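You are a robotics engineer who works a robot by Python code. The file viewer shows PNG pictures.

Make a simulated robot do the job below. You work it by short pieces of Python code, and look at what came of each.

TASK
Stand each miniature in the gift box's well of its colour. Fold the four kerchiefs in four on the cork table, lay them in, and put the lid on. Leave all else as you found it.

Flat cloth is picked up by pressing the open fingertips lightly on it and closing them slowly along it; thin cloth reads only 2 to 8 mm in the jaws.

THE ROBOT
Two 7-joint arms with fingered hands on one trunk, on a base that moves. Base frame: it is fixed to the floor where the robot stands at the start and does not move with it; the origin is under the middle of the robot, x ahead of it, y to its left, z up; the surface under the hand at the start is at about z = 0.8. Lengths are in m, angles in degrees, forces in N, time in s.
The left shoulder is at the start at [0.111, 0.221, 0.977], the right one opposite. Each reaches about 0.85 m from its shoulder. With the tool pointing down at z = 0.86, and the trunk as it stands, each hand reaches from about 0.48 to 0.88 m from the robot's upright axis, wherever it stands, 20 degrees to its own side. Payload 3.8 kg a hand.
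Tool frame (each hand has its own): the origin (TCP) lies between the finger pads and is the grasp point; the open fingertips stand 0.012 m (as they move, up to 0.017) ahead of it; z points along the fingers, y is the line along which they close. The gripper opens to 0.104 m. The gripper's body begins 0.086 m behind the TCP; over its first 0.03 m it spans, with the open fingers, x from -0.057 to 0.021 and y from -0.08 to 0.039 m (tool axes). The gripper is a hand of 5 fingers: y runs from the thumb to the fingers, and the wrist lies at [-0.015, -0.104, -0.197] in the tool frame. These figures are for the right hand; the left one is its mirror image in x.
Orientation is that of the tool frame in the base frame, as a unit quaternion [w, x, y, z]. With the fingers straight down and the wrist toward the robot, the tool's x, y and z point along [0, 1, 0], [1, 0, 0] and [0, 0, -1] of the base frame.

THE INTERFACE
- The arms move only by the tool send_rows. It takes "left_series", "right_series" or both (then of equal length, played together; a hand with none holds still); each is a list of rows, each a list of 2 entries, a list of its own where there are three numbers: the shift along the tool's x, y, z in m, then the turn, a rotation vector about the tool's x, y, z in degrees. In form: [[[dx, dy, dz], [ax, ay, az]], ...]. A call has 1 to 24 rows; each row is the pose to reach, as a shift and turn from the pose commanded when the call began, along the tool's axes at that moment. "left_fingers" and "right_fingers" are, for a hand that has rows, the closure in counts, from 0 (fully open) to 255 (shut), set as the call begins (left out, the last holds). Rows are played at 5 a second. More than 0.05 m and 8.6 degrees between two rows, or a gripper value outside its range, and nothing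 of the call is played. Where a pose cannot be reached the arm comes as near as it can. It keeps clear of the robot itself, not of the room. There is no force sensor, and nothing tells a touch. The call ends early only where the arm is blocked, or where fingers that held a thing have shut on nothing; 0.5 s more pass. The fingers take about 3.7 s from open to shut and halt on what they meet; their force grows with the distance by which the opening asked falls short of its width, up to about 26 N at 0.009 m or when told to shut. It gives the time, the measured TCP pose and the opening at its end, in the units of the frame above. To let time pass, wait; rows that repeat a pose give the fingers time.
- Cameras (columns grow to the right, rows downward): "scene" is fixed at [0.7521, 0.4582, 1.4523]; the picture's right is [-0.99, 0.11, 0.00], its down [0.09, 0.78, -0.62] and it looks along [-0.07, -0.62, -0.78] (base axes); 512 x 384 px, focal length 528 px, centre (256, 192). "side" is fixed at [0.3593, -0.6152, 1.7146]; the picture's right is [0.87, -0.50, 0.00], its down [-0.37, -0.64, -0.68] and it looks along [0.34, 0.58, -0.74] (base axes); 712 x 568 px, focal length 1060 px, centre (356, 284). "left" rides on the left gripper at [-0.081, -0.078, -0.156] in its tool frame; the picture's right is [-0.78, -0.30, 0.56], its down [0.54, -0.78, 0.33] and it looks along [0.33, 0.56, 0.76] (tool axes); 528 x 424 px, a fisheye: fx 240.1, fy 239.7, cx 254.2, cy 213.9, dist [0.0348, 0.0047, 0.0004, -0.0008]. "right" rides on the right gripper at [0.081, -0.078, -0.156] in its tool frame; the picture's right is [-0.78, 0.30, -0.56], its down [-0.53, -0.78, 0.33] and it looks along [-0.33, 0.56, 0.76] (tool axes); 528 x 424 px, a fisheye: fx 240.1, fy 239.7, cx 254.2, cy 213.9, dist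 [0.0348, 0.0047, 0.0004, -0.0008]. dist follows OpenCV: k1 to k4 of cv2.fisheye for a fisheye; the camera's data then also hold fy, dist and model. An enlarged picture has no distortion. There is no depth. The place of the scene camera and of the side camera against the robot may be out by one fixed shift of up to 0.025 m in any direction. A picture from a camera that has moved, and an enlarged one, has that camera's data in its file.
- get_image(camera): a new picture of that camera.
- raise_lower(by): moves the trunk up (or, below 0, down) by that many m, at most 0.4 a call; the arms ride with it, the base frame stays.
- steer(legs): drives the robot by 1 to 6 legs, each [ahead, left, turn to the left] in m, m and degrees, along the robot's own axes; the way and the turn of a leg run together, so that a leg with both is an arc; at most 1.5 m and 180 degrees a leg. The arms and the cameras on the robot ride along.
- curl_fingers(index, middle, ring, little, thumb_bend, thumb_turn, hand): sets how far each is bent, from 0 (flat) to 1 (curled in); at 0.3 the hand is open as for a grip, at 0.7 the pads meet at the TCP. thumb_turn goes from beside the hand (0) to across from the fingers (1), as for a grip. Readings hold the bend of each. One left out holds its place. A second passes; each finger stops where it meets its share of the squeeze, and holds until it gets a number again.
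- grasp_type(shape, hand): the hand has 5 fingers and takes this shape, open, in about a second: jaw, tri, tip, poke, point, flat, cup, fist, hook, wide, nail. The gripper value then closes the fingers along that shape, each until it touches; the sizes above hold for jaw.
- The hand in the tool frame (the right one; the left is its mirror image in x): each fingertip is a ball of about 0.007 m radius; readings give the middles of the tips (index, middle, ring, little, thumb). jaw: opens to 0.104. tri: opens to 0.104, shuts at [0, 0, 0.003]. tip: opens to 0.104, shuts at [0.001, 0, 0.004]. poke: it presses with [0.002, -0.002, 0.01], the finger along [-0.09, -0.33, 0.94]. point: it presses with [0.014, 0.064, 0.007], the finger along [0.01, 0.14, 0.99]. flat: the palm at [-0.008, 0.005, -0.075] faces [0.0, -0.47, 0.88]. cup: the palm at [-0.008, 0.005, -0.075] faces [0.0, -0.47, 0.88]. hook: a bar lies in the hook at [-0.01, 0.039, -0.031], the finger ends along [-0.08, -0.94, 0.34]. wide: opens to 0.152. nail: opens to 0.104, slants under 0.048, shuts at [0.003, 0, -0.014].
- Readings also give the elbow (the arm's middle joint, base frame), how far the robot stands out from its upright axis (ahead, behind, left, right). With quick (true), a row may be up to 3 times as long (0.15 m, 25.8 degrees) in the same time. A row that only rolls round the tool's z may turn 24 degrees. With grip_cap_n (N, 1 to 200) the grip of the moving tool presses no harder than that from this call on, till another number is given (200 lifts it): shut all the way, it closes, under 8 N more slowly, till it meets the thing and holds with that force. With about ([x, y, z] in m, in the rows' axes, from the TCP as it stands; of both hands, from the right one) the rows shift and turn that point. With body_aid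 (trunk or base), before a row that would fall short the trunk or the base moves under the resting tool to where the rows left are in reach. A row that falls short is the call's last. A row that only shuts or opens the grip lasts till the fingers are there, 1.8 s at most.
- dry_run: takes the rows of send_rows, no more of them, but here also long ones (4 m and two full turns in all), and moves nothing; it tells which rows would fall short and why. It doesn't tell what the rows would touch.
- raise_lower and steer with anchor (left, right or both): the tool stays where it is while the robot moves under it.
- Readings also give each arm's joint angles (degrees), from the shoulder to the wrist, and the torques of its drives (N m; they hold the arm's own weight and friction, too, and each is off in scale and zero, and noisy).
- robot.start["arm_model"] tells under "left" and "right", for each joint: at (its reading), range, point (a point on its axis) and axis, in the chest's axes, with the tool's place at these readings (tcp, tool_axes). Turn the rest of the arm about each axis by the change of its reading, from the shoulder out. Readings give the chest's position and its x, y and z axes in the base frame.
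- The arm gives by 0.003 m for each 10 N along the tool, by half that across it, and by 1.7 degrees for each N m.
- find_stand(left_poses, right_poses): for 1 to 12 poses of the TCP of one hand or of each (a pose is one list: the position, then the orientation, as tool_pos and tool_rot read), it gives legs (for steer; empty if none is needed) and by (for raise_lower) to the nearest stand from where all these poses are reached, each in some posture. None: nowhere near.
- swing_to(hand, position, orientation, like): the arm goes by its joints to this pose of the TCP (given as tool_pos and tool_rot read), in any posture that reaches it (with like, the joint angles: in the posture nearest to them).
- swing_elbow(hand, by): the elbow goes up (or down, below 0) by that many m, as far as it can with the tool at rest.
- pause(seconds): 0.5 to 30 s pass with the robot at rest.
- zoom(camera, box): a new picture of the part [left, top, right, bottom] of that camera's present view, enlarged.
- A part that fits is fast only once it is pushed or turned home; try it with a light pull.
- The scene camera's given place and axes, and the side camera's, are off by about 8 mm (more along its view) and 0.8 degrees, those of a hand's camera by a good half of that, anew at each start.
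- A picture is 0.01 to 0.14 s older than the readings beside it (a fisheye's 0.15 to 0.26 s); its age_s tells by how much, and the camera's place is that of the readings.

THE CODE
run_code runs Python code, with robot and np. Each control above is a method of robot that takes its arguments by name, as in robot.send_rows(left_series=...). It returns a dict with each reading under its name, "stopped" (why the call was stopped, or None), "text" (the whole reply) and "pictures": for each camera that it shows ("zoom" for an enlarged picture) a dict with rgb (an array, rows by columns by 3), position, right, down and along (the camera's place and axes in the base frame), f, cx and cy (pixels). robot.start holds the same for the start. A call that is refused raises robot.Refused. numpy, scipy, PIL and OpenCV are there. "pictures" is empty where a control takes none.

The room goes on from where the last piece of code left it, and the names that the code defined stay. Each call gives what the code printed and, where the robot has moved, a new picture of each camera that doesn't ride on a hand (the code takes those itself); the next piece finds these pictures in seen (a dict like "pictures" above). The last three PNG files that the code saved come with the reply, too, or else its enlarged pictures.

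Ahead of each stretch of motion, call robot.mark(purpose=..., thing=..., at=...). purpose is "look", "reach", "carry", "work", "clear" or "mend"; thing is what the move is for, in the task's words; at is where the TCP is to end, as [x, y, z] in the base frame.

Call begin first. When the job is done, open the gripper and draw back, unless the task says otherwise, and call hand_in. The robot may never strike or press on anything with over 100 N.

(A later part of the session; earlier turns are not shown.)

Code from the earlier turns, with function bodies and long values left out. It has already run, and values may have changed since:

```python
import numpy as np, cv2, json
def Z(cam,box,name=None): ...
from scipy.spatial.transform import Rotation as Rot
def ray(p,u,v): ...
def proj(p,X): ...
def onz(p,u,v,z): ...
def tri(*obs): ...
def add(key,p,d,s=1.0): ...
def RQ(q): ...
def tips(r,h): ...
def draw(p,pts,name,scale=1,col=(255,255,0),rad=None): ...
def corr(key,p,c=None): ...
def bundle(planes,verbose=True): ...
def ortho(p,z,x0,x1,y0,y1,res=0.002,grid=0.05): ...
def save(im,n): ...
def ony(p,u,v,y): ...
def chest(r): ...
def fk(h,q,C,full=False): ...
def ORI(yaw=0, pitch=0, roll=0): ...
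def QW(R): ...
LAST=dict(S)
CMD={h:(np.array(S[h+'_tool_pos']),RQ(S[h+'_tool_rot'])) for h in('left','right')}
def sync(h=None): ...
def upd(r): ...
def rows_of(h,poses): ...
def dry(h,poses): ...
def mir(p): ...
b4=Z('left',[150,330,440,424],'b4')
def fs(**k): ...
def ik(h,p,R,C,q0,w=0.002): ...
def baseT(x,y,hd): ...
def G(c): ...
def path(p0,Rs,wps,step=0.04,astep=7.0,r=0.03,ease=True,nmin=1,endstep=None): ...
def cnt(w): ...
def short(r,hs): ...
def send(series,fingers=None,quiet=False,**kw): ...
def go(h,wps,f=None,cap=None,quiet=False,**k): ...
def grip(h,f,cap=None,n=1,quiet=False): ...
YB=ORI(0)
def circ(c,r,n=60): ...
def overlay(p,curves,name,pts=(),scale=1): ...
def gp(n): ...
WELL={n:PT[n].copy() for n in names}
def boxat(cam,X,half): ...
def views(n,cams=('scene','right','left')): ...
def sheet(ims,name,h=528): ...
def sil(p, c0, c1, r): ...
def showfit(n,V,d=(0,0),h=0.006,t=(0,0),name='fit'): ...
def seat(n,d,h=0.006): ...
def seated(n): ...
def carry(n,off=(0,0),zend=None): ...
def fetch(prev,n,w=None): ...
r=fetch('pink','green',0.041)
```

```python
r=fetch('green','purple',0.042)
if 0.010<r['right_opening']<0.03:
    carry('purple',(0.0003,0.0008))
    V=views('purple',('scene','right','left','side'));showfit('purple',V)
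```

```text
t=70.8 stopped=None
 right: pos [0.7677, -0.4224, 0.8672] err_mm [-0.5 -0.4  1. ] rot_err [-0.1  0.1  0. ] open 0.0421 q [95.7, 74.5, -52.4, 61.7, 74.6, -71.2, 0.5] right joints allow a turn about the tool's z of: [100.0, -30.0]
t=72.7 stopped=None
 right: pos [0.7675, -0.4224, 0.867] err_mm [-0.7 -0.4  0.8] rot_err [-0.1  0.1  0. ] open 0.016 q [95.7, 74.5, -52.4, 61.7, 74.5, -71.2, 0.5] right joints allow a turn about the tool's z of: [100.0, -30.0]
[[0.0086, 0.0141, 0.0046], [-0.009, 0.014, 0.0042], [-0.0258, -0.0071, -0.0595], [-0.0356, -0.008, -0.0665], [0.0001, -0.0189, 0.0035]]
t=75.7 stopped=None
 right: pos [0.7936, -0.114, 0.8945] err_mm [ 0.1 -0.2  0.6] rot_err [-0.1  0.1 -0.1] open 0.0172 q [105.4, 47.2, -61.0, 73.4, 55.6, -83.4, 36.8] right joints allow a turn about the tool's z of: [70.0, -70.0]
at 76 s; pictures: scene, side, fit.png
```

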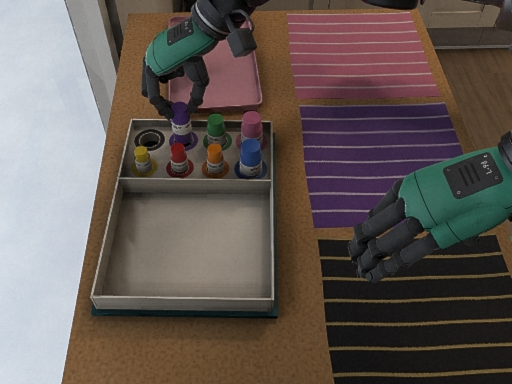

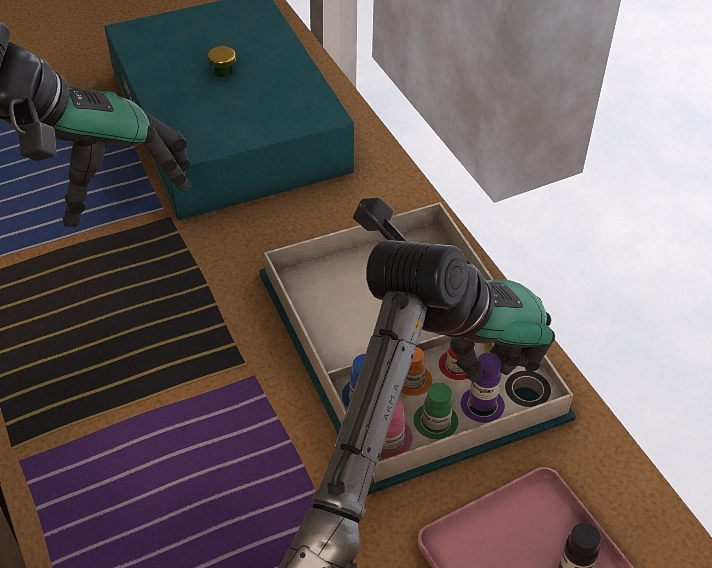

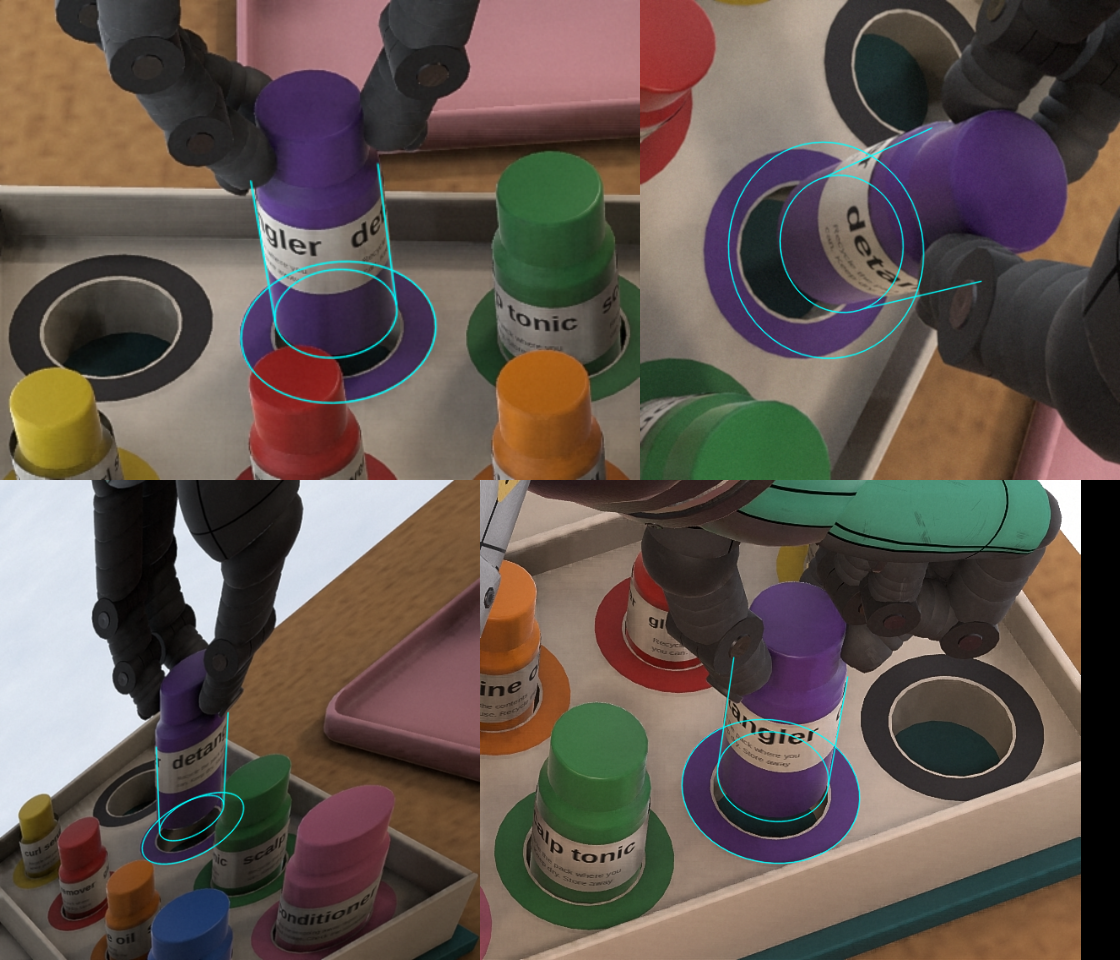

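```python
seat('purple',(0.3,-1.1),h=0.006)
print(seated('purple'))
```

```text
t=77.7 stopped=None
 right: pos [0.7937, -0.1128, 0.871] err_mm [ 0.5 -0.1  1.1] rot_err [ 0.   0.2 -0.1] open 0.0172 q [102.6, 48.0, -61.1, 74.9, 54.8, -81.2, 38.1] right joints allow a turn about the tool's z of: [80.0, -70.0]
True
at 78 s; pictures: scene, side, seat.png
```

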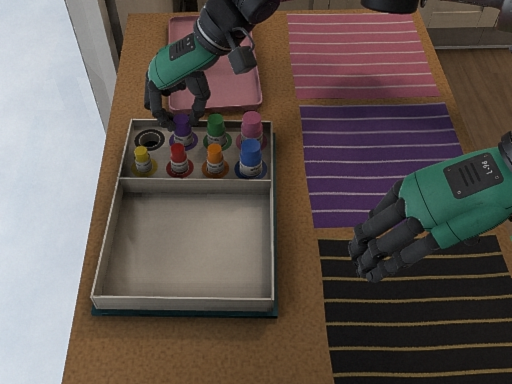

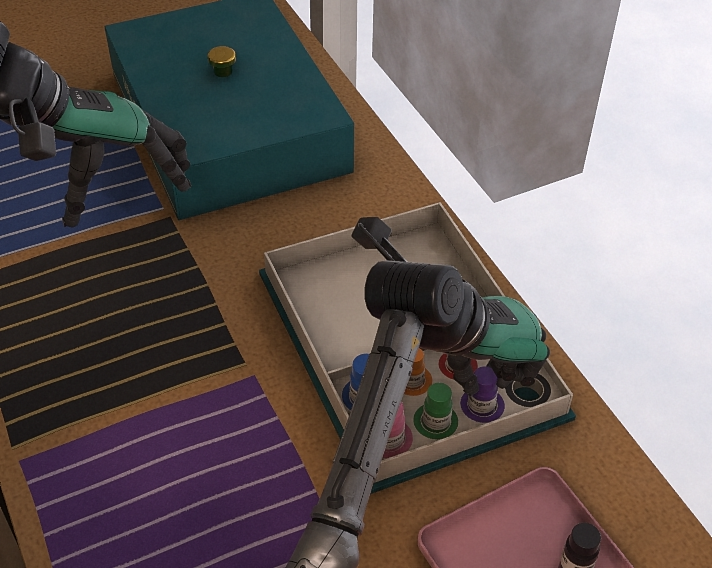

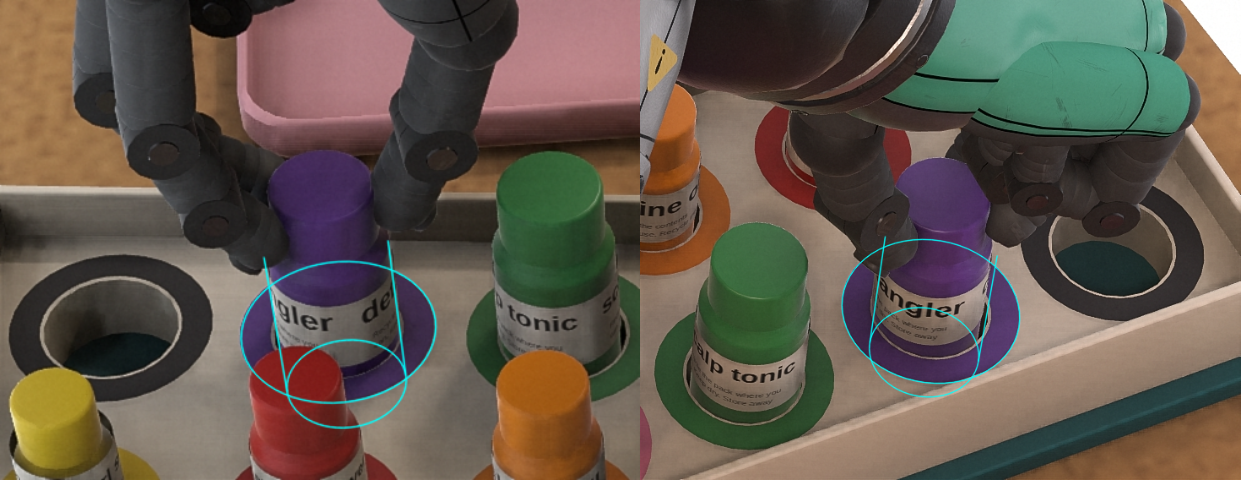

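```python
def carry(n,off=(0,0),zb=0.898):
    p=CMD['right'][0];w=WELL[n];L=p[2]-0.808
    tx,ty=w[0]-0.001+off[0],w[1]+off[1]
    robot.mark(purpose='carry',thing=n+' miniature',at=[float(tx),float(ty),float(p[2])+0.003])
    zc=zb+L
    wps=[([p[0],p[1],zc],YB),([tx,ty,zc],YB),([tx,ty,0.8297+0.006+L],YB)]
    pp=path(*CMD['right'],wps,r=0.022)
    d=dry('right',pp)
    if 'every row' not in d: print(d); return None
    return send({'right':pp})
r=fetch('purple','black',0.043)
if 0.010<r['right_opening']<0.03:
    carry('black',(0.0003,0.0012),zb=0.872)
    V=views('black',('scene','right','left','side'));showfit('black',V)
```

```text
t=82.2 stopped=None
 right: pos [0.7693, -0.3023, 0.8703] err_mm [ 0.5 -0.1  0.8] rot_err [ 0.1  0.1 -0.2] open 0.0417 q [95.3, 70.8, -54.2, 77.6, 67.4, -74.6, 20.3] right joints allow a turn about the tool's z of: [100.0, -60.0]
t=84.1 stopped=None
 right: pos [0.7693, -0.3023, 0.8701] err_mm [ 0.5 -0.1  0.6] rot_err [ 0.1  0.1 -0.2] open 0.0191 q [95.2, 70.8, -54.2, 77.6, 67.4, -74.6, 20.3] right joints allow a turn about the tool's z of: [100.0, -60.0]
[[0.0087, 0.0154, 0.0035], [-0.0088, 0.0155, 0.0031], [-0.0253, -0.0078, -0.0615], [-0.0359, -0.0075, -0.0666], [0.0004, -0.0185, 0.0026]]
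t=86.5 stopped=None
 right: pos [0.8462, -0.1195, 0.8979] err_mm [0.2 0.6 0.7] rot_err [-0.1  0.2 -0.2] open 0.0179 q [108.8, 36.6, -59.0, 51.4, 52.6, -78.6, 25.9] right joints allow a turn about the tool's z of: [50.0, -40.0]
at 86 s; pictures: scene, side, fit.png
```

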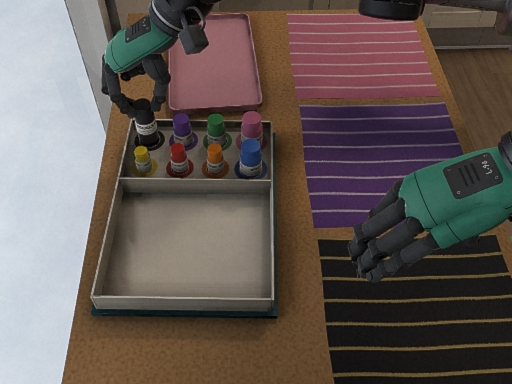

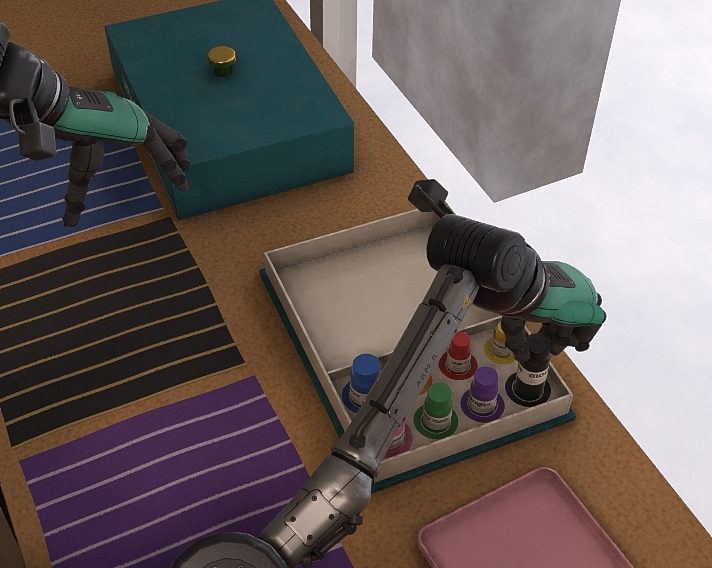

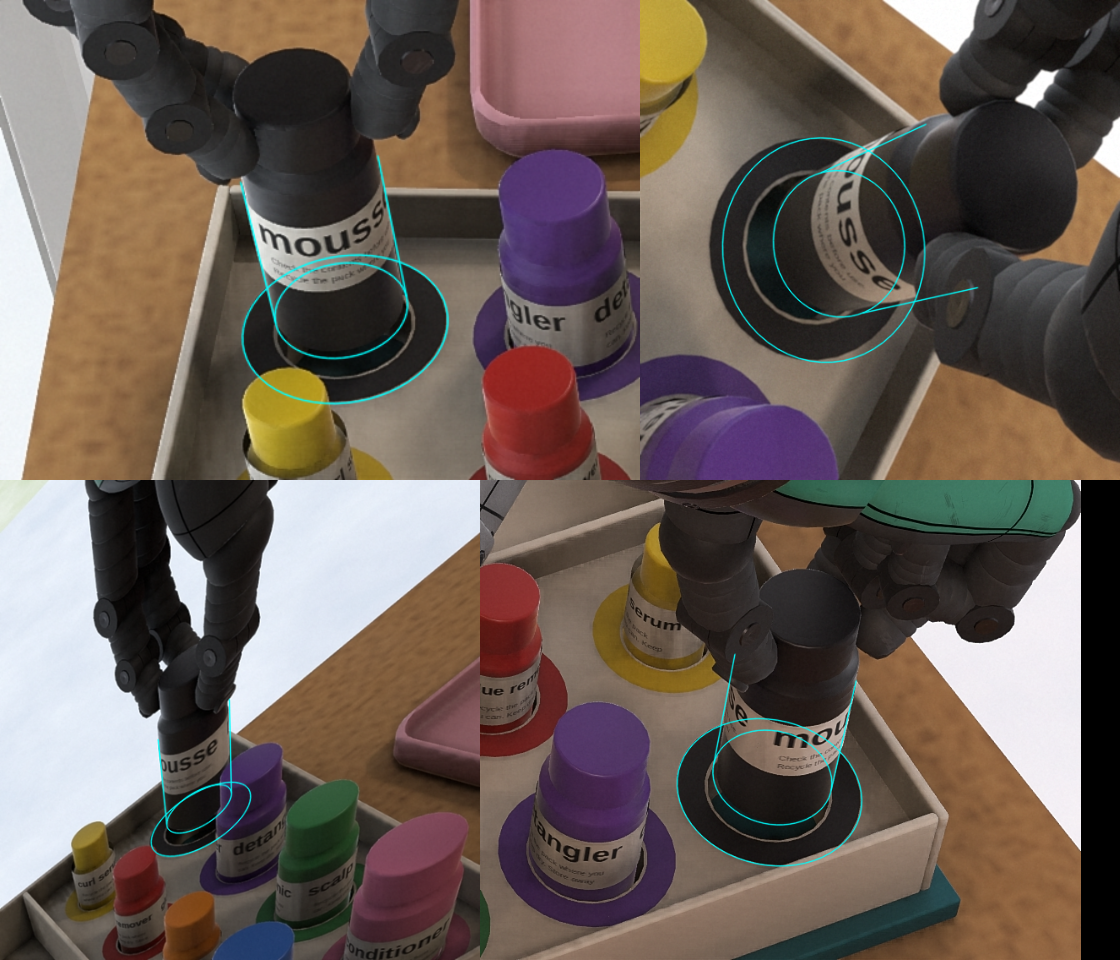

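```python
seat('black',(0.4,-0.3),h=0.006)
print(seated('black'))
k1=Z('side',[0,200,260,460],'k1')
k2=Z('scene',[280,0,480,230],'k2')
```

```text
t=88.0 stopped=None
 right: pos [0.8461, -0.12, 0.8742] err_mm [ 0.5 -0.2  1. ] rot_err [ 0.   0.2 -0.2] open 0.0183 q [107.1, 38.3, -61.6, 53.4, 54.1, -76.0, 27.8] right joints allow a turn about the tool's z of: [50.0, -40.0]
True
at 88 s; pictures: scene, side, seat.png, k1.png, k2.png
```

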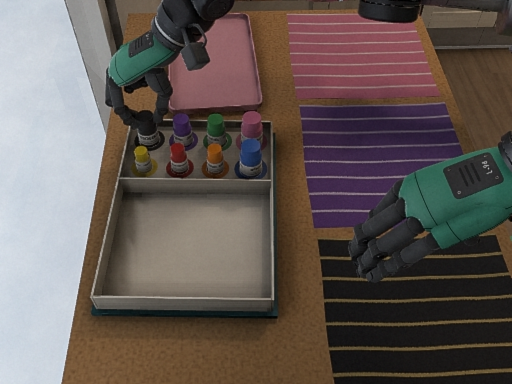

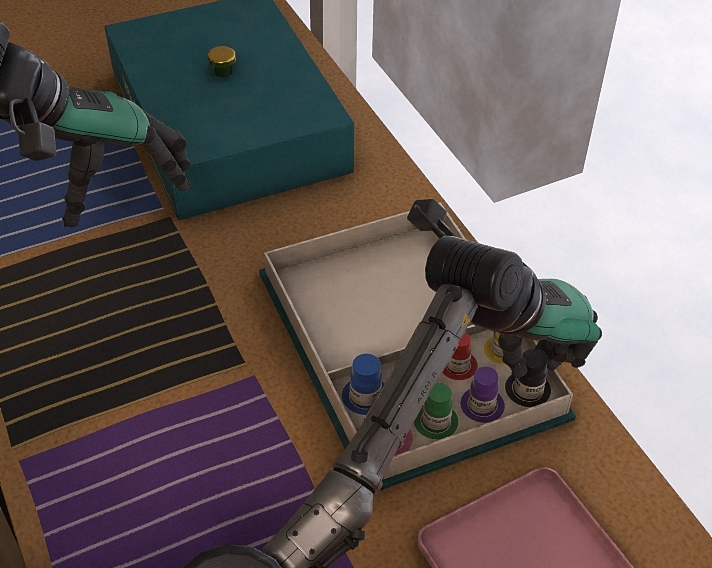

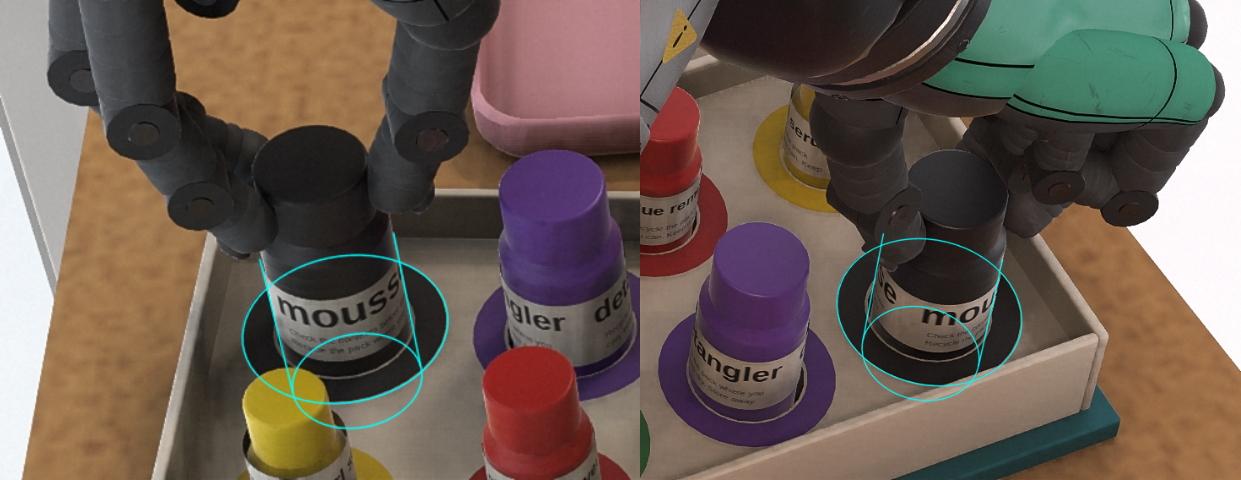

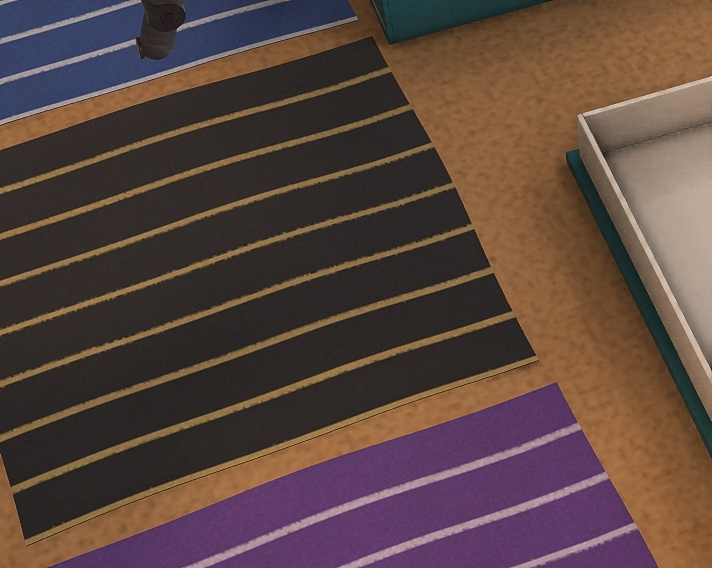

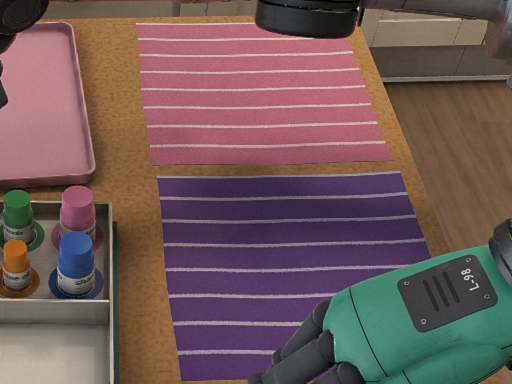

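```python
def zbox(cam,pts,m=6):
    p=corr(cam,G(cam));uv=proj(p,np.array(pts));H,W=p['rgb'].shape[:2]
    b=[int(max(0,uv[:,0].min()-m)),int(max(0,uv[:,1].min()-m)),int(min(W,uv[:,0].max()+m)),int(min(H,uv[:,1].max()+m))]
    return corr(cam,Z(cam,b))
def rect(x0,x1,y0,y1,z=0.803): return [[x0,y0,z],[x0,y1,z],[x1,y0,z],[x1,y1,z]]
def hp(im):
    g=cv2.cvtColor(im,cv2.COLOR_RGB2GRAY).astype(np.float32);g=cv2.GaussianBlur(g,(0,0),1.5)-cv2.GaussianBlur(g,(0,0),10);return g/g.std()
for reg,cams in (((0.70,0.85,0.20,0.25),('scene','side')),((0.63,0.66,-0.02,0.15),('scene','side')),((0.625,0.665,0.0,0.2),('left','side'))):
    A=zbox(cams[0],rect(*reg));B=zbox(cams[1],rect(*reg))
    out=[]
    for z in np.arange(0.796,0.810,0.001):
        a=hp(ortho(A,z,*reg,0.0005,0));b=hp(ortho(B,z,*reg,0.0005,0))
        m=cv2.matchTemplate(a,b[8:-8,8:-8],cv2.TM_CCOEFF_NORMED);i=np.unravel_index(m.argmax(),m.shape)
        out.append((round(z,3),round(float(m.max()),2),int(i[0])-8,int(i[1])-8))
    print(cams,out)
kb=Z('left',[230,180,480,424],'kb')
kl=Z('left',[130,270,300,424],'kl')
save(ortho(corr('left',G('left')),0.804,0.3,0.72,-0.25,0.68,0.001,0.05),'o1')
```

```text
('scene', 'side') [(np.float64(0.796), 0.06, 3, 5), (np.float64(0.797), 0.05, 3, 1), (np.float64(0.798), 0.05, 4, -2), (np.float64(0.799), 0.05, 2, -3), (np.float64(0.8), 0.07, 4, 8), (np.float64(0.801), 0.13, 3, 8), (np.float64(0.802), 0.16, 2, 6), (np.float64(0.803), 0.17, 1, 4), (np.float64(0.804), 0.18, 0, 1), (np.float64(0.805), 0.2, 0, -2), (np.float64(0.806), 0.24, -1, -4), (np.float64(0.807), 0.24, -2, -5), (np.float64(0.808), 0.21, -3, -7), (np.float64(0.809), 0.15, -3, -8), (np.float64(0.81), 0.12, -8, 8)]
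('scene', 'side') [(np.float64(0.796), 0.19, -2, -8), (np.float64(0.797), 0.17, 0, -8), (np.float64(0.798), 0.17, 4, 8), (np.float64(0.799), 0.4, 4, 8), (np.float64(0.8), 0.76, 3, 8), (np.float64(0.801), 0.96, 2, 8), (np.float64(0.802), 0.96, 1, 5), (np.float64(0.803), 0.95, 0, 2), (np.float64(0.804), 0.96, -1, 0), (np.float64(0.805), 0.96, -2, -3), (np.float64(0.806), 0.95, -3, -6), (np.float64(0.807), 0.94, -4, -8), (np.float64(0.808), 0.7, -4, -8), (np.float64(0.809), 0.4, -5, -8), (np.float64(0.81), 0.24, -6, 1)]
('left', 'side') [(np.float64(0.796), 0.52, -6, 8), (np.float64(0.797), 0.63, -5, 8), (np.float64(0.798), 0.78, -5, 8), (np.float64(0.799), 0.91, -4, 8), (np.float64(0.8), 0.96, -4, 8), (np.float64(0.801), 0.95, -3, 6), (np.float64(0.802), 0.94, -3, 4), (np.float64(0.803), 0.93, -3, 3), (np.float64(0.804), 0.93, -2, 1), (np.float64(0.805), 0.92, -2, 0), (np.float64(0.806), 0.91, -1, -2), (np.float64(0.807), 0.89, -1, -4), (np.float64(0.808), 0.87, 0, -5), (np.float64(0.809), 0.85, 0, -7), (np.float64(0.81), 0.82, 0, -8)]
at 88 s; pictures: kb.png, kl.png, o1.png
```

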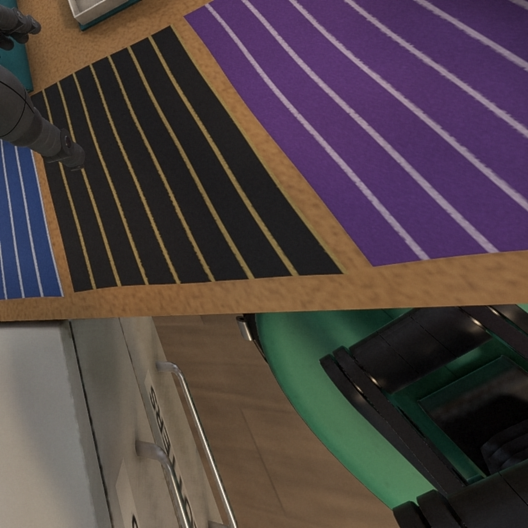

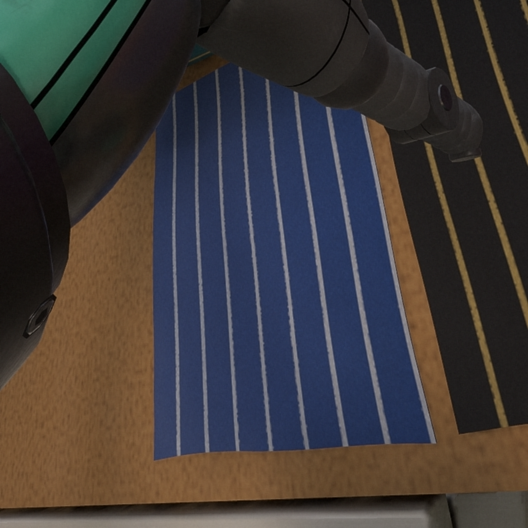

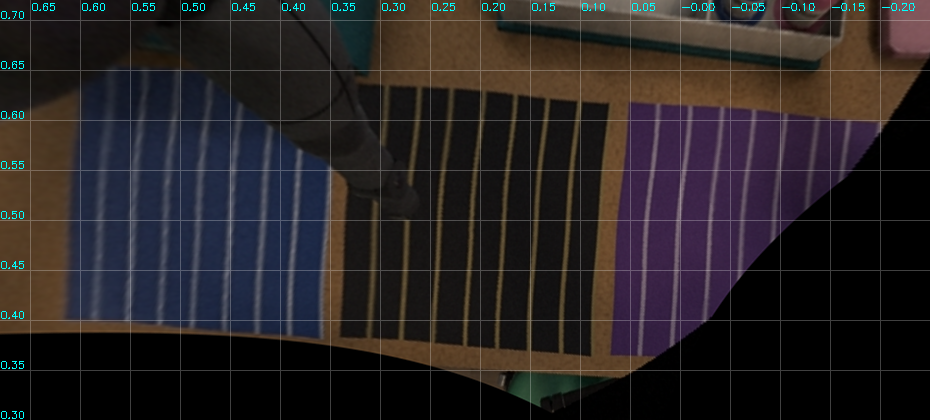

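```python
ZT=0.804
CL={'black':np.array([0.4988,0.2063]),'purple':np.array([0.4818,-0.066]),'pink':np.array([0.462,-0.3355]),'blue':np.array([0.519,0.4785])}
CY=-4.4
def cw(n,a,b,z,yaw=CY):
    c,s=np.cos(np.radians(yaw)),np.sin(np.radians(yaw));return np.array([CL[n][0]+c*a-s*b,CL[n][1]+s*a+c*b,z])
SG={'left':1,'right':-1}
def P1(n,h,a,z,pitch=0,b=0.10,toe=10):
    R=Rot.from_euler('z',CY,degrees=True)*Rot.from_euler('y',-pitch,degrees=True)*ORI(-SG[h]*toe)
    return (cw(n,a,SG[h]*b,z),R)
def dry2(series):
    r=robot.dry_run(**{h+'_series':rows_of(h,v) for h,v in series.items()}); return r['text']
keys=[(0,0.90,0),(0,0.815,0),(0.075,0.93,0),(-0.06,0.822,20),(-0.08,0.86,20)]
ser={h:[P1('black',h,*k) for k in keys] for h in SG}
print(dry2(ser))
C=chest(LAST)
for h in SG:
    q=np.array(LAST[h+'_joint angles'])
    for p,R in ser[h]:
        q,e,a=ik(h,p,R,C,q);print(h,np.round(q),round(e,4),round(a,1),fk(h,q,C,True)[1][3])
```

```text
every row is in reach
left fingertips at the last pose, as now bent (base frame): [[0.479, 0.292, 0.877], [0.484, 0.308, 0.877], [0.488, 0.325, 0.882], [0.482, 0.34, 0.9], [0.374, 0.326, 0.838]]
right fingertips at the last pose, as now bent (base frame): [[0.426, 0.123, 0.861], [0.428, 0.104, 0.863], [0.388, 0.089, 0.922], [0.385, 0.077, 0.927], [0.396, 0.111, 0.851]]
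left [103.  55. -61. 111.  80. -79.  23.] 0.0 0.0 [0.1564 0.5137 0.9682]
left [ 95.  58. -66. 115.  72. -69.  24.] 0.0 0.0 [0.1376 0.5187 0.9408]
left [109.  41. -63.  91.  78. -80.  17.] 0.0 0.0 [0.2195 0.4769 0.9856]
left [ 93.  84. -73. 140.  54. -42.  38.] 0.0 0.0 [0.0124 0.5361 0.9686]
left [ 97.  88. -69. 143.  65. -45.  34.] 0.0 0.0 [-0.0086  0.5334  0.9802]
right [ 109.   30.  -67.  121.   60. -114.   88.] 0.0 0.0 [ 0.462  -0.2174  0.98  ]
right [ 101.   33.  -75.  125.   51. -107.   92.] 0.0 0.0 [ 0.4572 -0.2327  0.9413]
right [ 112.   32.  -66.  108.   59. -108.   75.] 0.0 0.0 [ 0.4603 -0.2257  0.9948]
right [ 123.   21.  -99.  137.   49. -114.  119.] 0.0 0.0 [ 0.4591 -0.17    1.0345]
right [ 132.   19.  -95.  137.   61. -114.  122.] 0.0 0.0 [ 0.447  -0.1613  1.077 ]
at 88 s; pictures: scene, side
```

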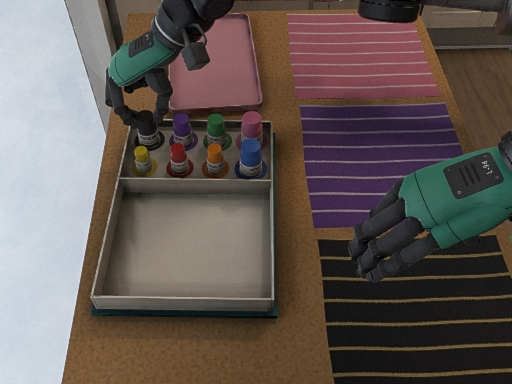

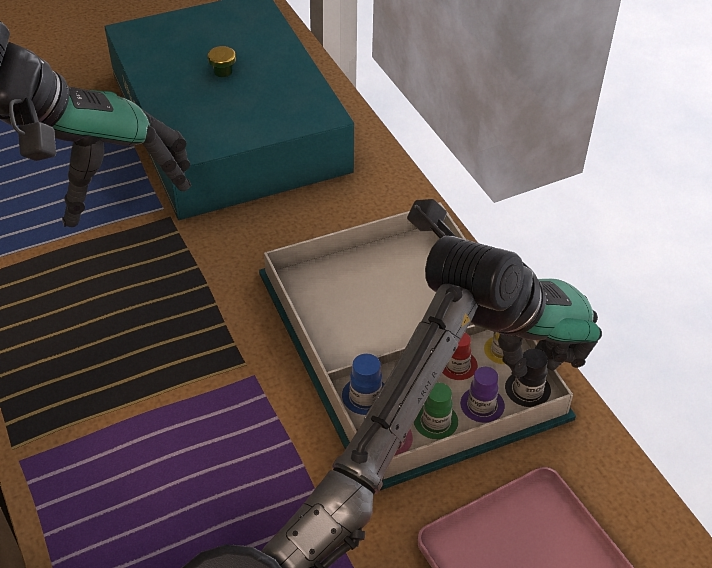

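```python
e1=corr('left',Z('left',[60,330,330,424],'e1'))
e2=corr('left',Z('left',[200,400,400,424],'e2'))
for z in (0.6,0.7,0.75,0.8):
    print(z,onz(corr('left',b4),195,317,z),onz(corr('left',b4),233,527,z))
print(proj(e1,[[0.15,0.52,0.88],[0.0,0.53,0.9]]),proj(e2,[[0.15,0.52,0.88],[0.0,0.53,0.9]]))
e3=Z('right',[0,150,120,424],'e3')
```

```text
0.6 [0.2887 0.5111 0.6   ] [0.1076 0.5321 0.6   ]
0.7 [0.3238 0.4355 0.7   ] [0.1769 0.4526 0.7   ]
0.75 [0.3413 0.3978 0.75  ] [0.2115 0.4128 0.75  ]
0.8 [0.3588 0.36   0.8   ] [0.2461 0.373  0.8   ]
[[ 336.3719  847.7659]
 [ 253.1736 2599.9696]] [[ -86.5613 1351.1948]
 [-259.7322 4998.2731]]
at 88 s; pictures: e1.png, e2.png, e3.png
```

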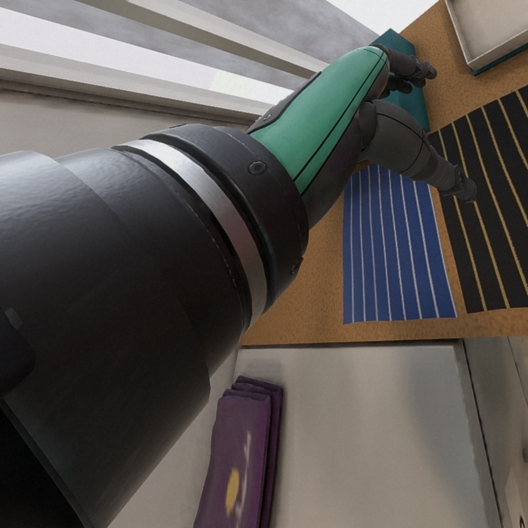

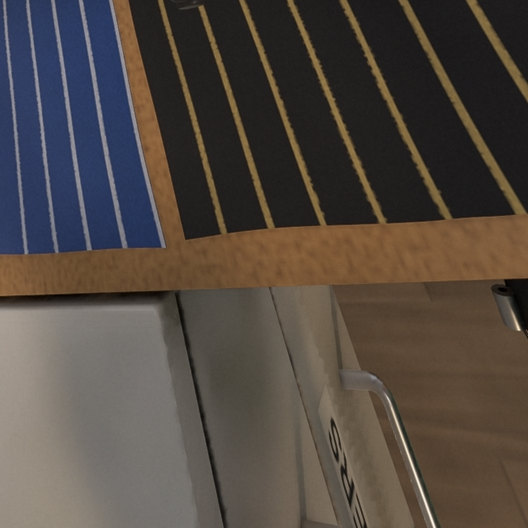

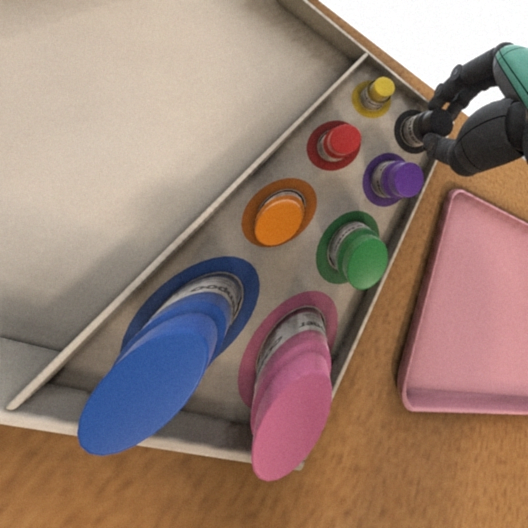

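```python
def path2(wps,**k):
    """wps: {hand:[poses]} same count; both hands resampled in step"""
    n=max(len(path(*CMD[h],w,**k)) for h,w in wps.items())
    k2=dict(k);k2['nmin']=n
    return {h:path(*CMD[h],w,**k2) for h,w in wps.items()}
p=CMD['right'][0]
robot.mark(purpose='clear',thing='black miniature',at=[float(p[0]),float(p[1]),0.92])
grip('right',cnt(0.035),quiet=True)
go('right',[([p[0],p[1],0.905],YB),([p[0]-0.03,p[1]+0.02,0.925],YB)],quiet=True,r=0.015)
robot.mark(purpose='reach',thing='black kerchief',at=[float(a) for a in P1('black','right',0,0.815)[0]])
upd(robot.grasp_type(shape='tri',hand='left'));sync('left')
tl=P1('black','left',0,0.826);tr=P1('black','right',0,0.826)
ser=path2({'left':[(tl[0]+[0.01,0.0,0.10],tl[1]),tl],'right':[(np.array([0.60,0.03,0.93]),ORI(2)),(tr[0]+[0.0,0,0.04],tr[1]),tr]},r=0.05)
print(len(ser['left']),dry2(ser))
r=send(ser,{'left':cnt(0.05),'right':cnt(0.05)})
print(tips(LAST,'left'),tips(LAST,'right'))
save(np.hstack([G('left')['rgb'],G('right')['rgb']]),'lr')
```

```text
13 every row is in reach
left fingertips at the last pose, as now bent (base frame): [[0.561, 0.284, 0.823], [0.566, 0.3, 0.822], [0.506, 0.332, 0.879], [0.507, 0.343, 0.882], [0.449, 0.321, 0.824]]
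right fingertips at the last pose, as now bent (base frame): [[0.515, 0.118, 0.822], [0.516, 0.1, 0.823], [0.487, 0.081, 0.881], [0.487, 0.07, 0.888], [0.466, 0.104, 0.823]]
t=94.6 stopped=None
 left: pos [0.5064, 0.3054, 0.8257] err_mm [-0.1 -0.6 -0.3] rot_err [-0.2  0.  -0.1] open 0.0495 q [94.2, 57.6, -63.5, 114.8, 72.7, -70.6, 23.7]
 right: pos [0.4917, 0.1069, 0.8266] err_mm [0.6 0.3 0.6] rot_err [-0.2 -0.2 -0.2] open 0.0499 q [111.3, 34.3, -82.3, 124.4, 57.6, -102.5, 95.8] left joints allow a turn about the tool's z of: [180.0, -170.0] right joints allow a turn about the tool's z of: [110.0, -250.0]
[[0.5347 0.2886 0.8216]
 [0.5401 0.3062 0.8211]
 [0.5063 0.3314 0.8806]
 [0.5077 0.3417 0.8873]
 [0.4746 0.3127 0.823 ]] [[0.5238 0.1188 0.8228]
 [0.5252 0.1016 0.8235]
 [0.4869 0.0822 0.8819]
 [0.4865 0.0702 0.8894]
 [0.4585 0.1039 0.8228]]
at 95 s; pictures: scene, side, lr.png
```

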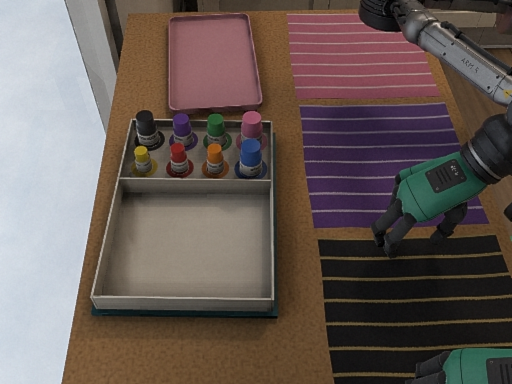

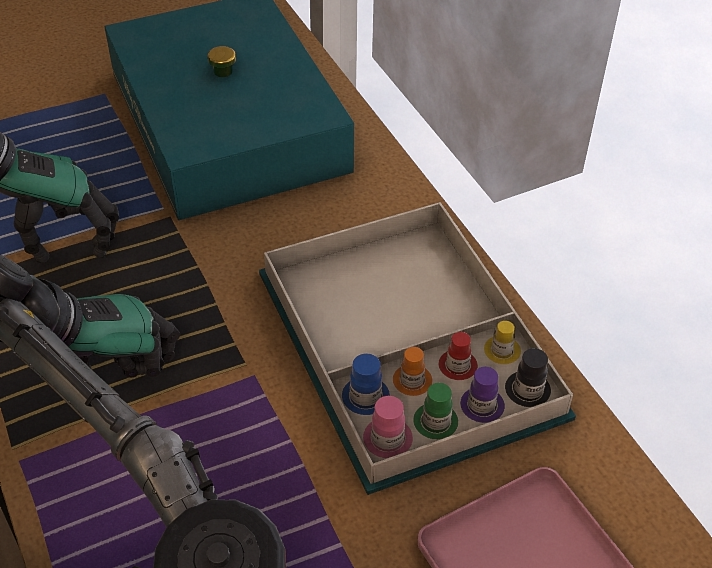

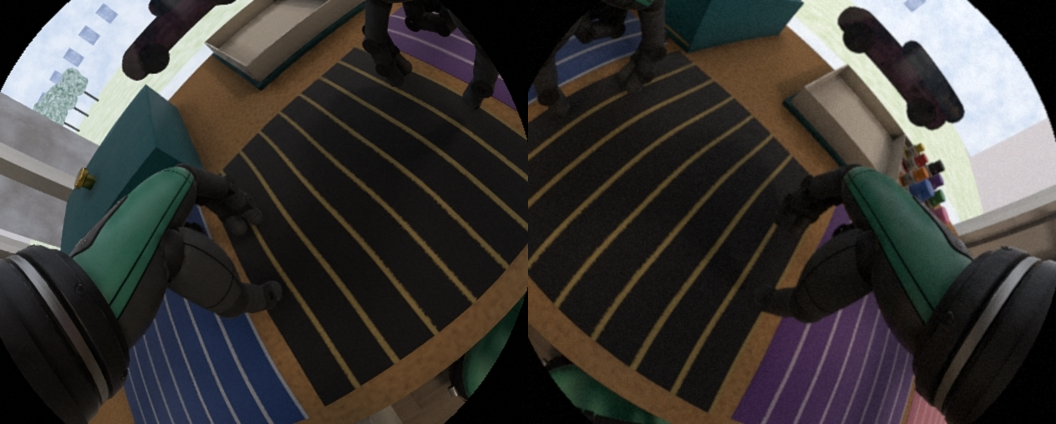

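```python
def tq(): return {h:LAST[h+'_joint torques'] for h in SG}
print(tq())
r=send({h:[P1('black',h,0,z) for z in (0.821,0.817,0.8145)] for h in SG})
print(tq())
for h in SG: print(h,tips(LAST,h)[[0,1,4]],LAST[h+'_fingertips'])
def tipviews(hs=('left','right'),name='tv'):
    ims=[]
    for h in hs:
        T=tips(LAST,h)[[0,1,4]]
        other='left' if h=='right' else 'right'
        c=np.array(LAST[h+'_tool_pos'])
        row=[]
        for cam in ('side',other):
            try:
                p=zbox(cam,c+np.array([[0.05,0.03,0.03],[-0.05,-0.03,-0.02],[0.05,-0.03,-0.02],[-0.05,0.03,0.03]]),2)
                im=overlay(p,[],None,pts=T)
                im=(255*(im/255.)**0.6).astype(np.uint8)
                row.append(cv2.resize(im,(int(im.shape[1]*480/im.shape[0]),480)))
            except Exception as e: print(e)
        ims.append(np.hstack(row))
    Wm=max(r.shape[1] for r in ims)
    save(np.vstack([np.pad(r,((0,0),(0,Wm-r.shape[1]),(0,0))) for r in ims]),name)
tipviews()
```

```text
{'left': [12.1, 2.01, 7.33, 0.1, -0.23, 0.74, -0.04], 'right': [12.12, -0.11, 8.29, -0.5, -0.84, -0.14, 0.06]}
t=95.6 stopped=None
 left: pos [0.5071, 0.3062, 0.8157] err_mm [0.6 0.2 1.2] rot_err [-0.3 -0.2 -0.1] open 0.0499 q [92.9, 57.9, -63.9, 115.0, 71.5, -69.3, 23.8]
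 right: pos [0.4914, 0.1069, 0.8151] err_mm [0.3 0.3 0.6] rot_err [-0.2 -0.2 -0.2] open 0.0499 q [110.1, 34.4, -83.3, 124.7, 56.0, -101.9, 96.3] left joints allow a turn about the tool's z of: [180.0, -170.0] right joints allow a turn about the tool's z of: [110.0, -250.0]
{'left': [10.33, 1.88, 6.39, 0.88, 0.06, 0.36, -0.04], 'right': [12.35, -0.13, 8.36, -0.29, -0.74, -0.12, 0.05]}
left [[0.5354 0.2894 0.8118]
 [0.5415 0.3064 0.8122]
 [0.4753 0.3135 0.8128]] [[-0.0091, 0.0316, 0.0041], [0.0088, 0.0332, 0.0036], [0.025, -0.0066, -0.055], [0.0353, -0.0078, -0.0617], [-0.0009, -0.0326, 0.0027]]
right [[0.5235 0.1188 0.8113]
 [0.5249 0.1016 0.812 ]
 [0.4582 0.1039 0.8113]] [[0.0088, 0.0331, 0.0039], [-0.0084, 0.0328, 0.0032], [-0.0243, -0.007, -0.0552], [-0.0362, -0.0085, -0.0627], [0.0002, -0.0333, 0.0037]]
at 96 s; pictures: scene, side, tv.png
```

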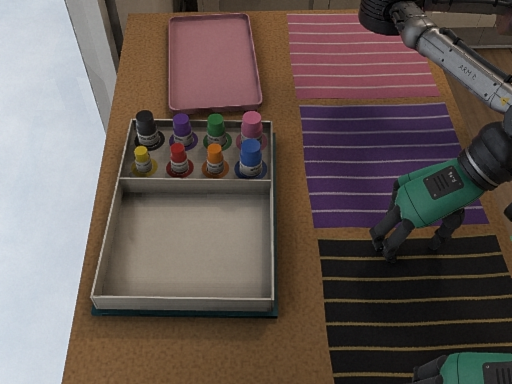

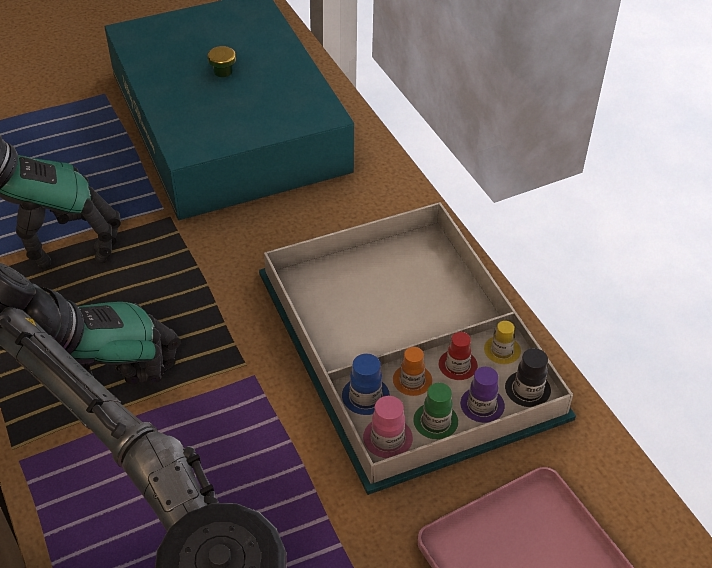

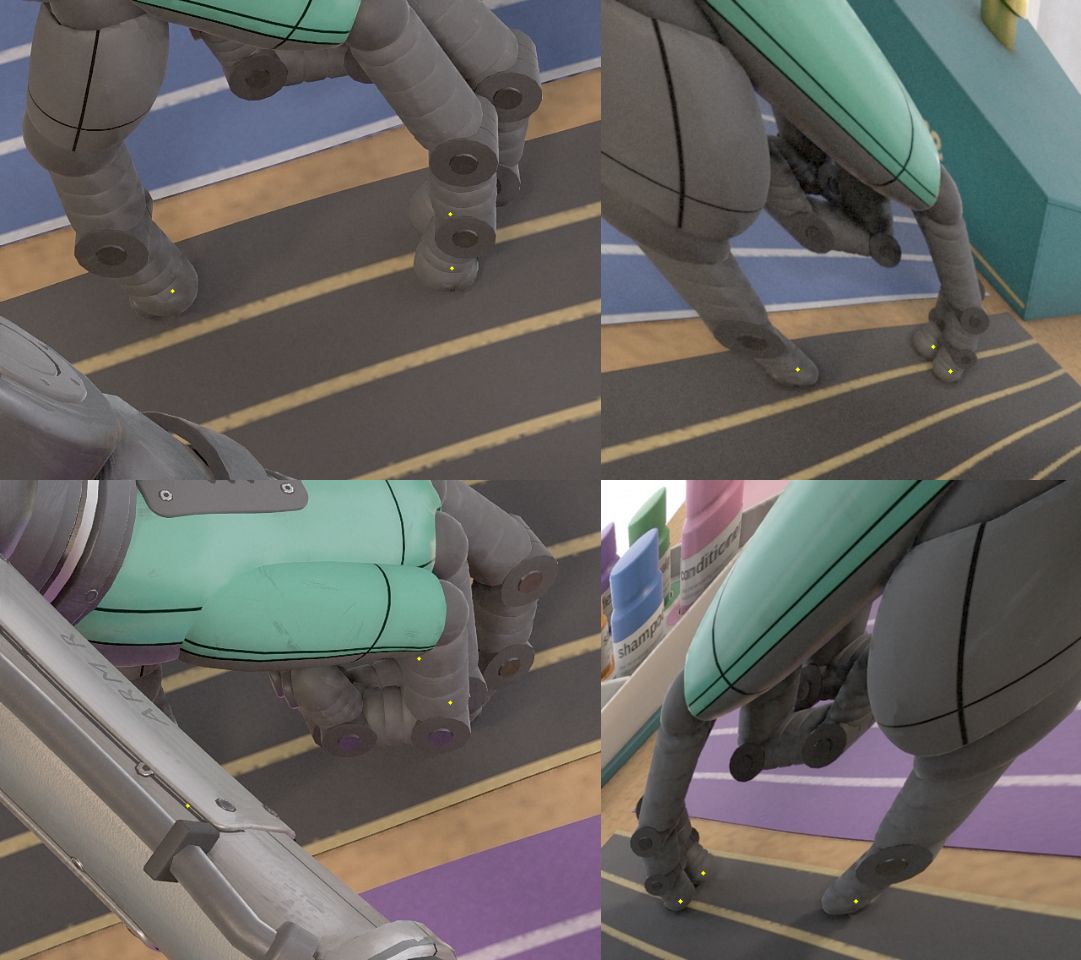

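```python
r=send({'left':[P1('black','left',0,0.814)],'right':[P1('black','right',0,0.8122)]})
print(tq())
for h in SG: print(h,tips(LAST,h)[[0,1,4]],LAST[h+'_fingertips'])
```

```text
t=96.4 stopped=None
 left: pos [0.5072, 0.3058, 0.8156] err_mm [ 0.7 -0.2  1.6] rot_err [-0.3 -0.2  0. ] open 0.0495 q [92.9, 57.8, -63.9, 115.0, 71.4, -69.2, 23.9]
 right: pos [0.4915, 0.1069, 0.8136] err_mm [0.4 0.3 1.4] rot_err [-0.2 -0.1 -0.2] open 0.0499 q [109.9, 34.5, -83.4, 124.7, 55.8, -101.7, 96.3] left joints allow a turn about the tool's z of: [180.0, -170.0] right joints allow a turn about the tool's z of: [110.0, -250.0]
{'left': [10.66, 0.99, 5.77, 1.03, 0.23, 0.3, 0.01], 'right': [11.5, -0.21, 7.66, -0.41, -0.49, 0.02, -0.01]}
left [[0.5356 0.2891 0.8117]
 [0.5402 0.3058 0.8118]
 [0.4754 0.313  0.8127]] [[-0.0091, 0.0316, 0.0041], [0.0082, 0.0319, 0.0039], [0.025, -0.0066, -0.055], [0.0353, -0.0078, -0.0617], [-0.0009, -0.0326, 0.0027]]
right [[0.5236 0.1188 0.8097]
 [0.525  0.1016 0.8105]
 [0.4586 0.1029 0.8106]] [[0.0088, 0.0331, 0.0039], [-0.0084, 0.0328, 0.0032], [-0.0243, -0.007, -0.0552], [-0.0362, -0.0085, -0.0627], [-0.0009, -0.0331, 0.003]]
at 96 s; pictures: scene, side
```

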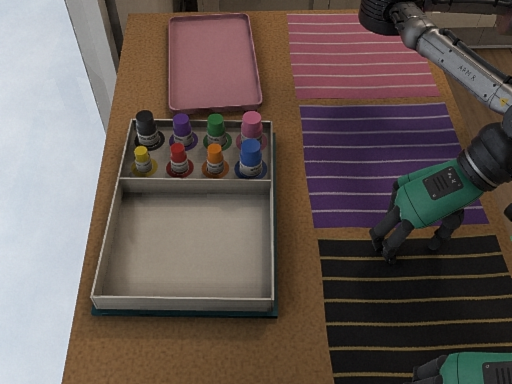

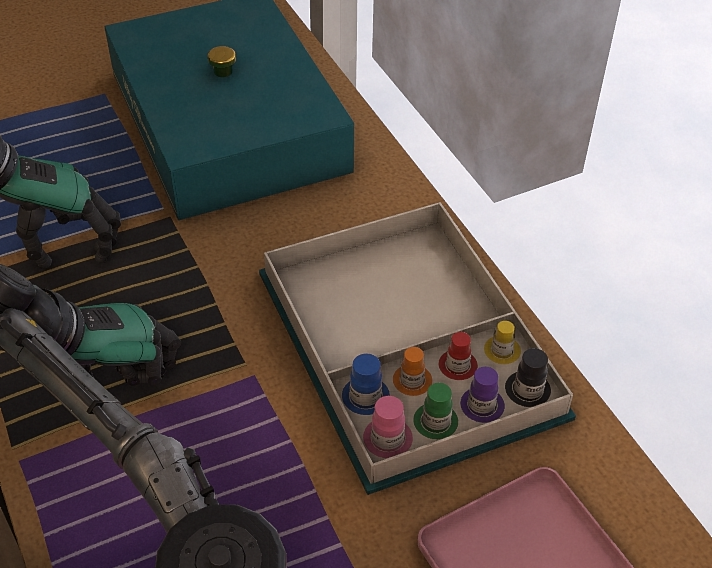

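```python
robot.mark(purpose='work',thing='black kerchief',at=[float(a) for a in P1('black','right',-0.045,0.822)[0]])
r=send({'left':[P1('black','left',0,0.814)],'right':[P1('black','right',0,0.812)]},{'left':255,'right':255},grip_cap_n=15)
print(tq())
for h in SG: print(h,LAST[h+'_fingertips'])
def bright(im,g=0.6): return (255*(im/255.)**g).astype(np.uint8)
def lr(name='lr'): save(bright(np.hstack([G('left')['rgb'],G('right')['rgb']]),0.7),name)
lr();tipviews()
```

```text
t=99.5 stopped=stopped in row 1 (left hand): the held thing left the tool; the commanded pose is now the measured one
 left: pos [0.5077, 0.3059, 0.8164] err_mm [ 1.2 -0.1  2.4] rot_err [-0.3 -0.4 -0.1] open 0.0 q [92.9, 57.9, -63.7, 115.0, 71.5, -69.2, 23.9]
 right: pos [0.4914, 0.1069, 0.8139] err_mm [0.3 0.3 1.9] rot_err [-0.2 -0.  -0.2] open 0.0 q [109.9, 34.4, -83.2, 124.7, 56.1, -101.8, 96.2] left joints allow a turn about the tool's z of: [180.0, -170.0] right joints allow a turn about the tool's z of: [110.0, -250.0] stopped in row 1 (left hand): the held thing left the tool; the commanded pose is now the measured one
{'left': [11.14, 1.88, 5.91, 0.55, 0.18, 0.19, -0.02], 'right': [12.32, -0.44, 8.21, 0.12, -0.83, -0.13, 0.07]}
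left [[-0.0094, 0.0073, 0.0051], [0.0093, 0.0119, 0.0033], [0.025, -0.0066, -0.055], [0.0353, -0.0078, -0.0617], [0.0001, -0.0026, 0.0038]]
right [[0.0089, 0.011, 0.004], [-0.0105, -0.0057, -0.0005], [-0.0248, -0.007, -0.0574], [-0.0357, -0.008, -0.0649], [0.0011, 0.0041, 0.0009]]
at 100 s; pictures: scene, side, lr.png, tv.png
```

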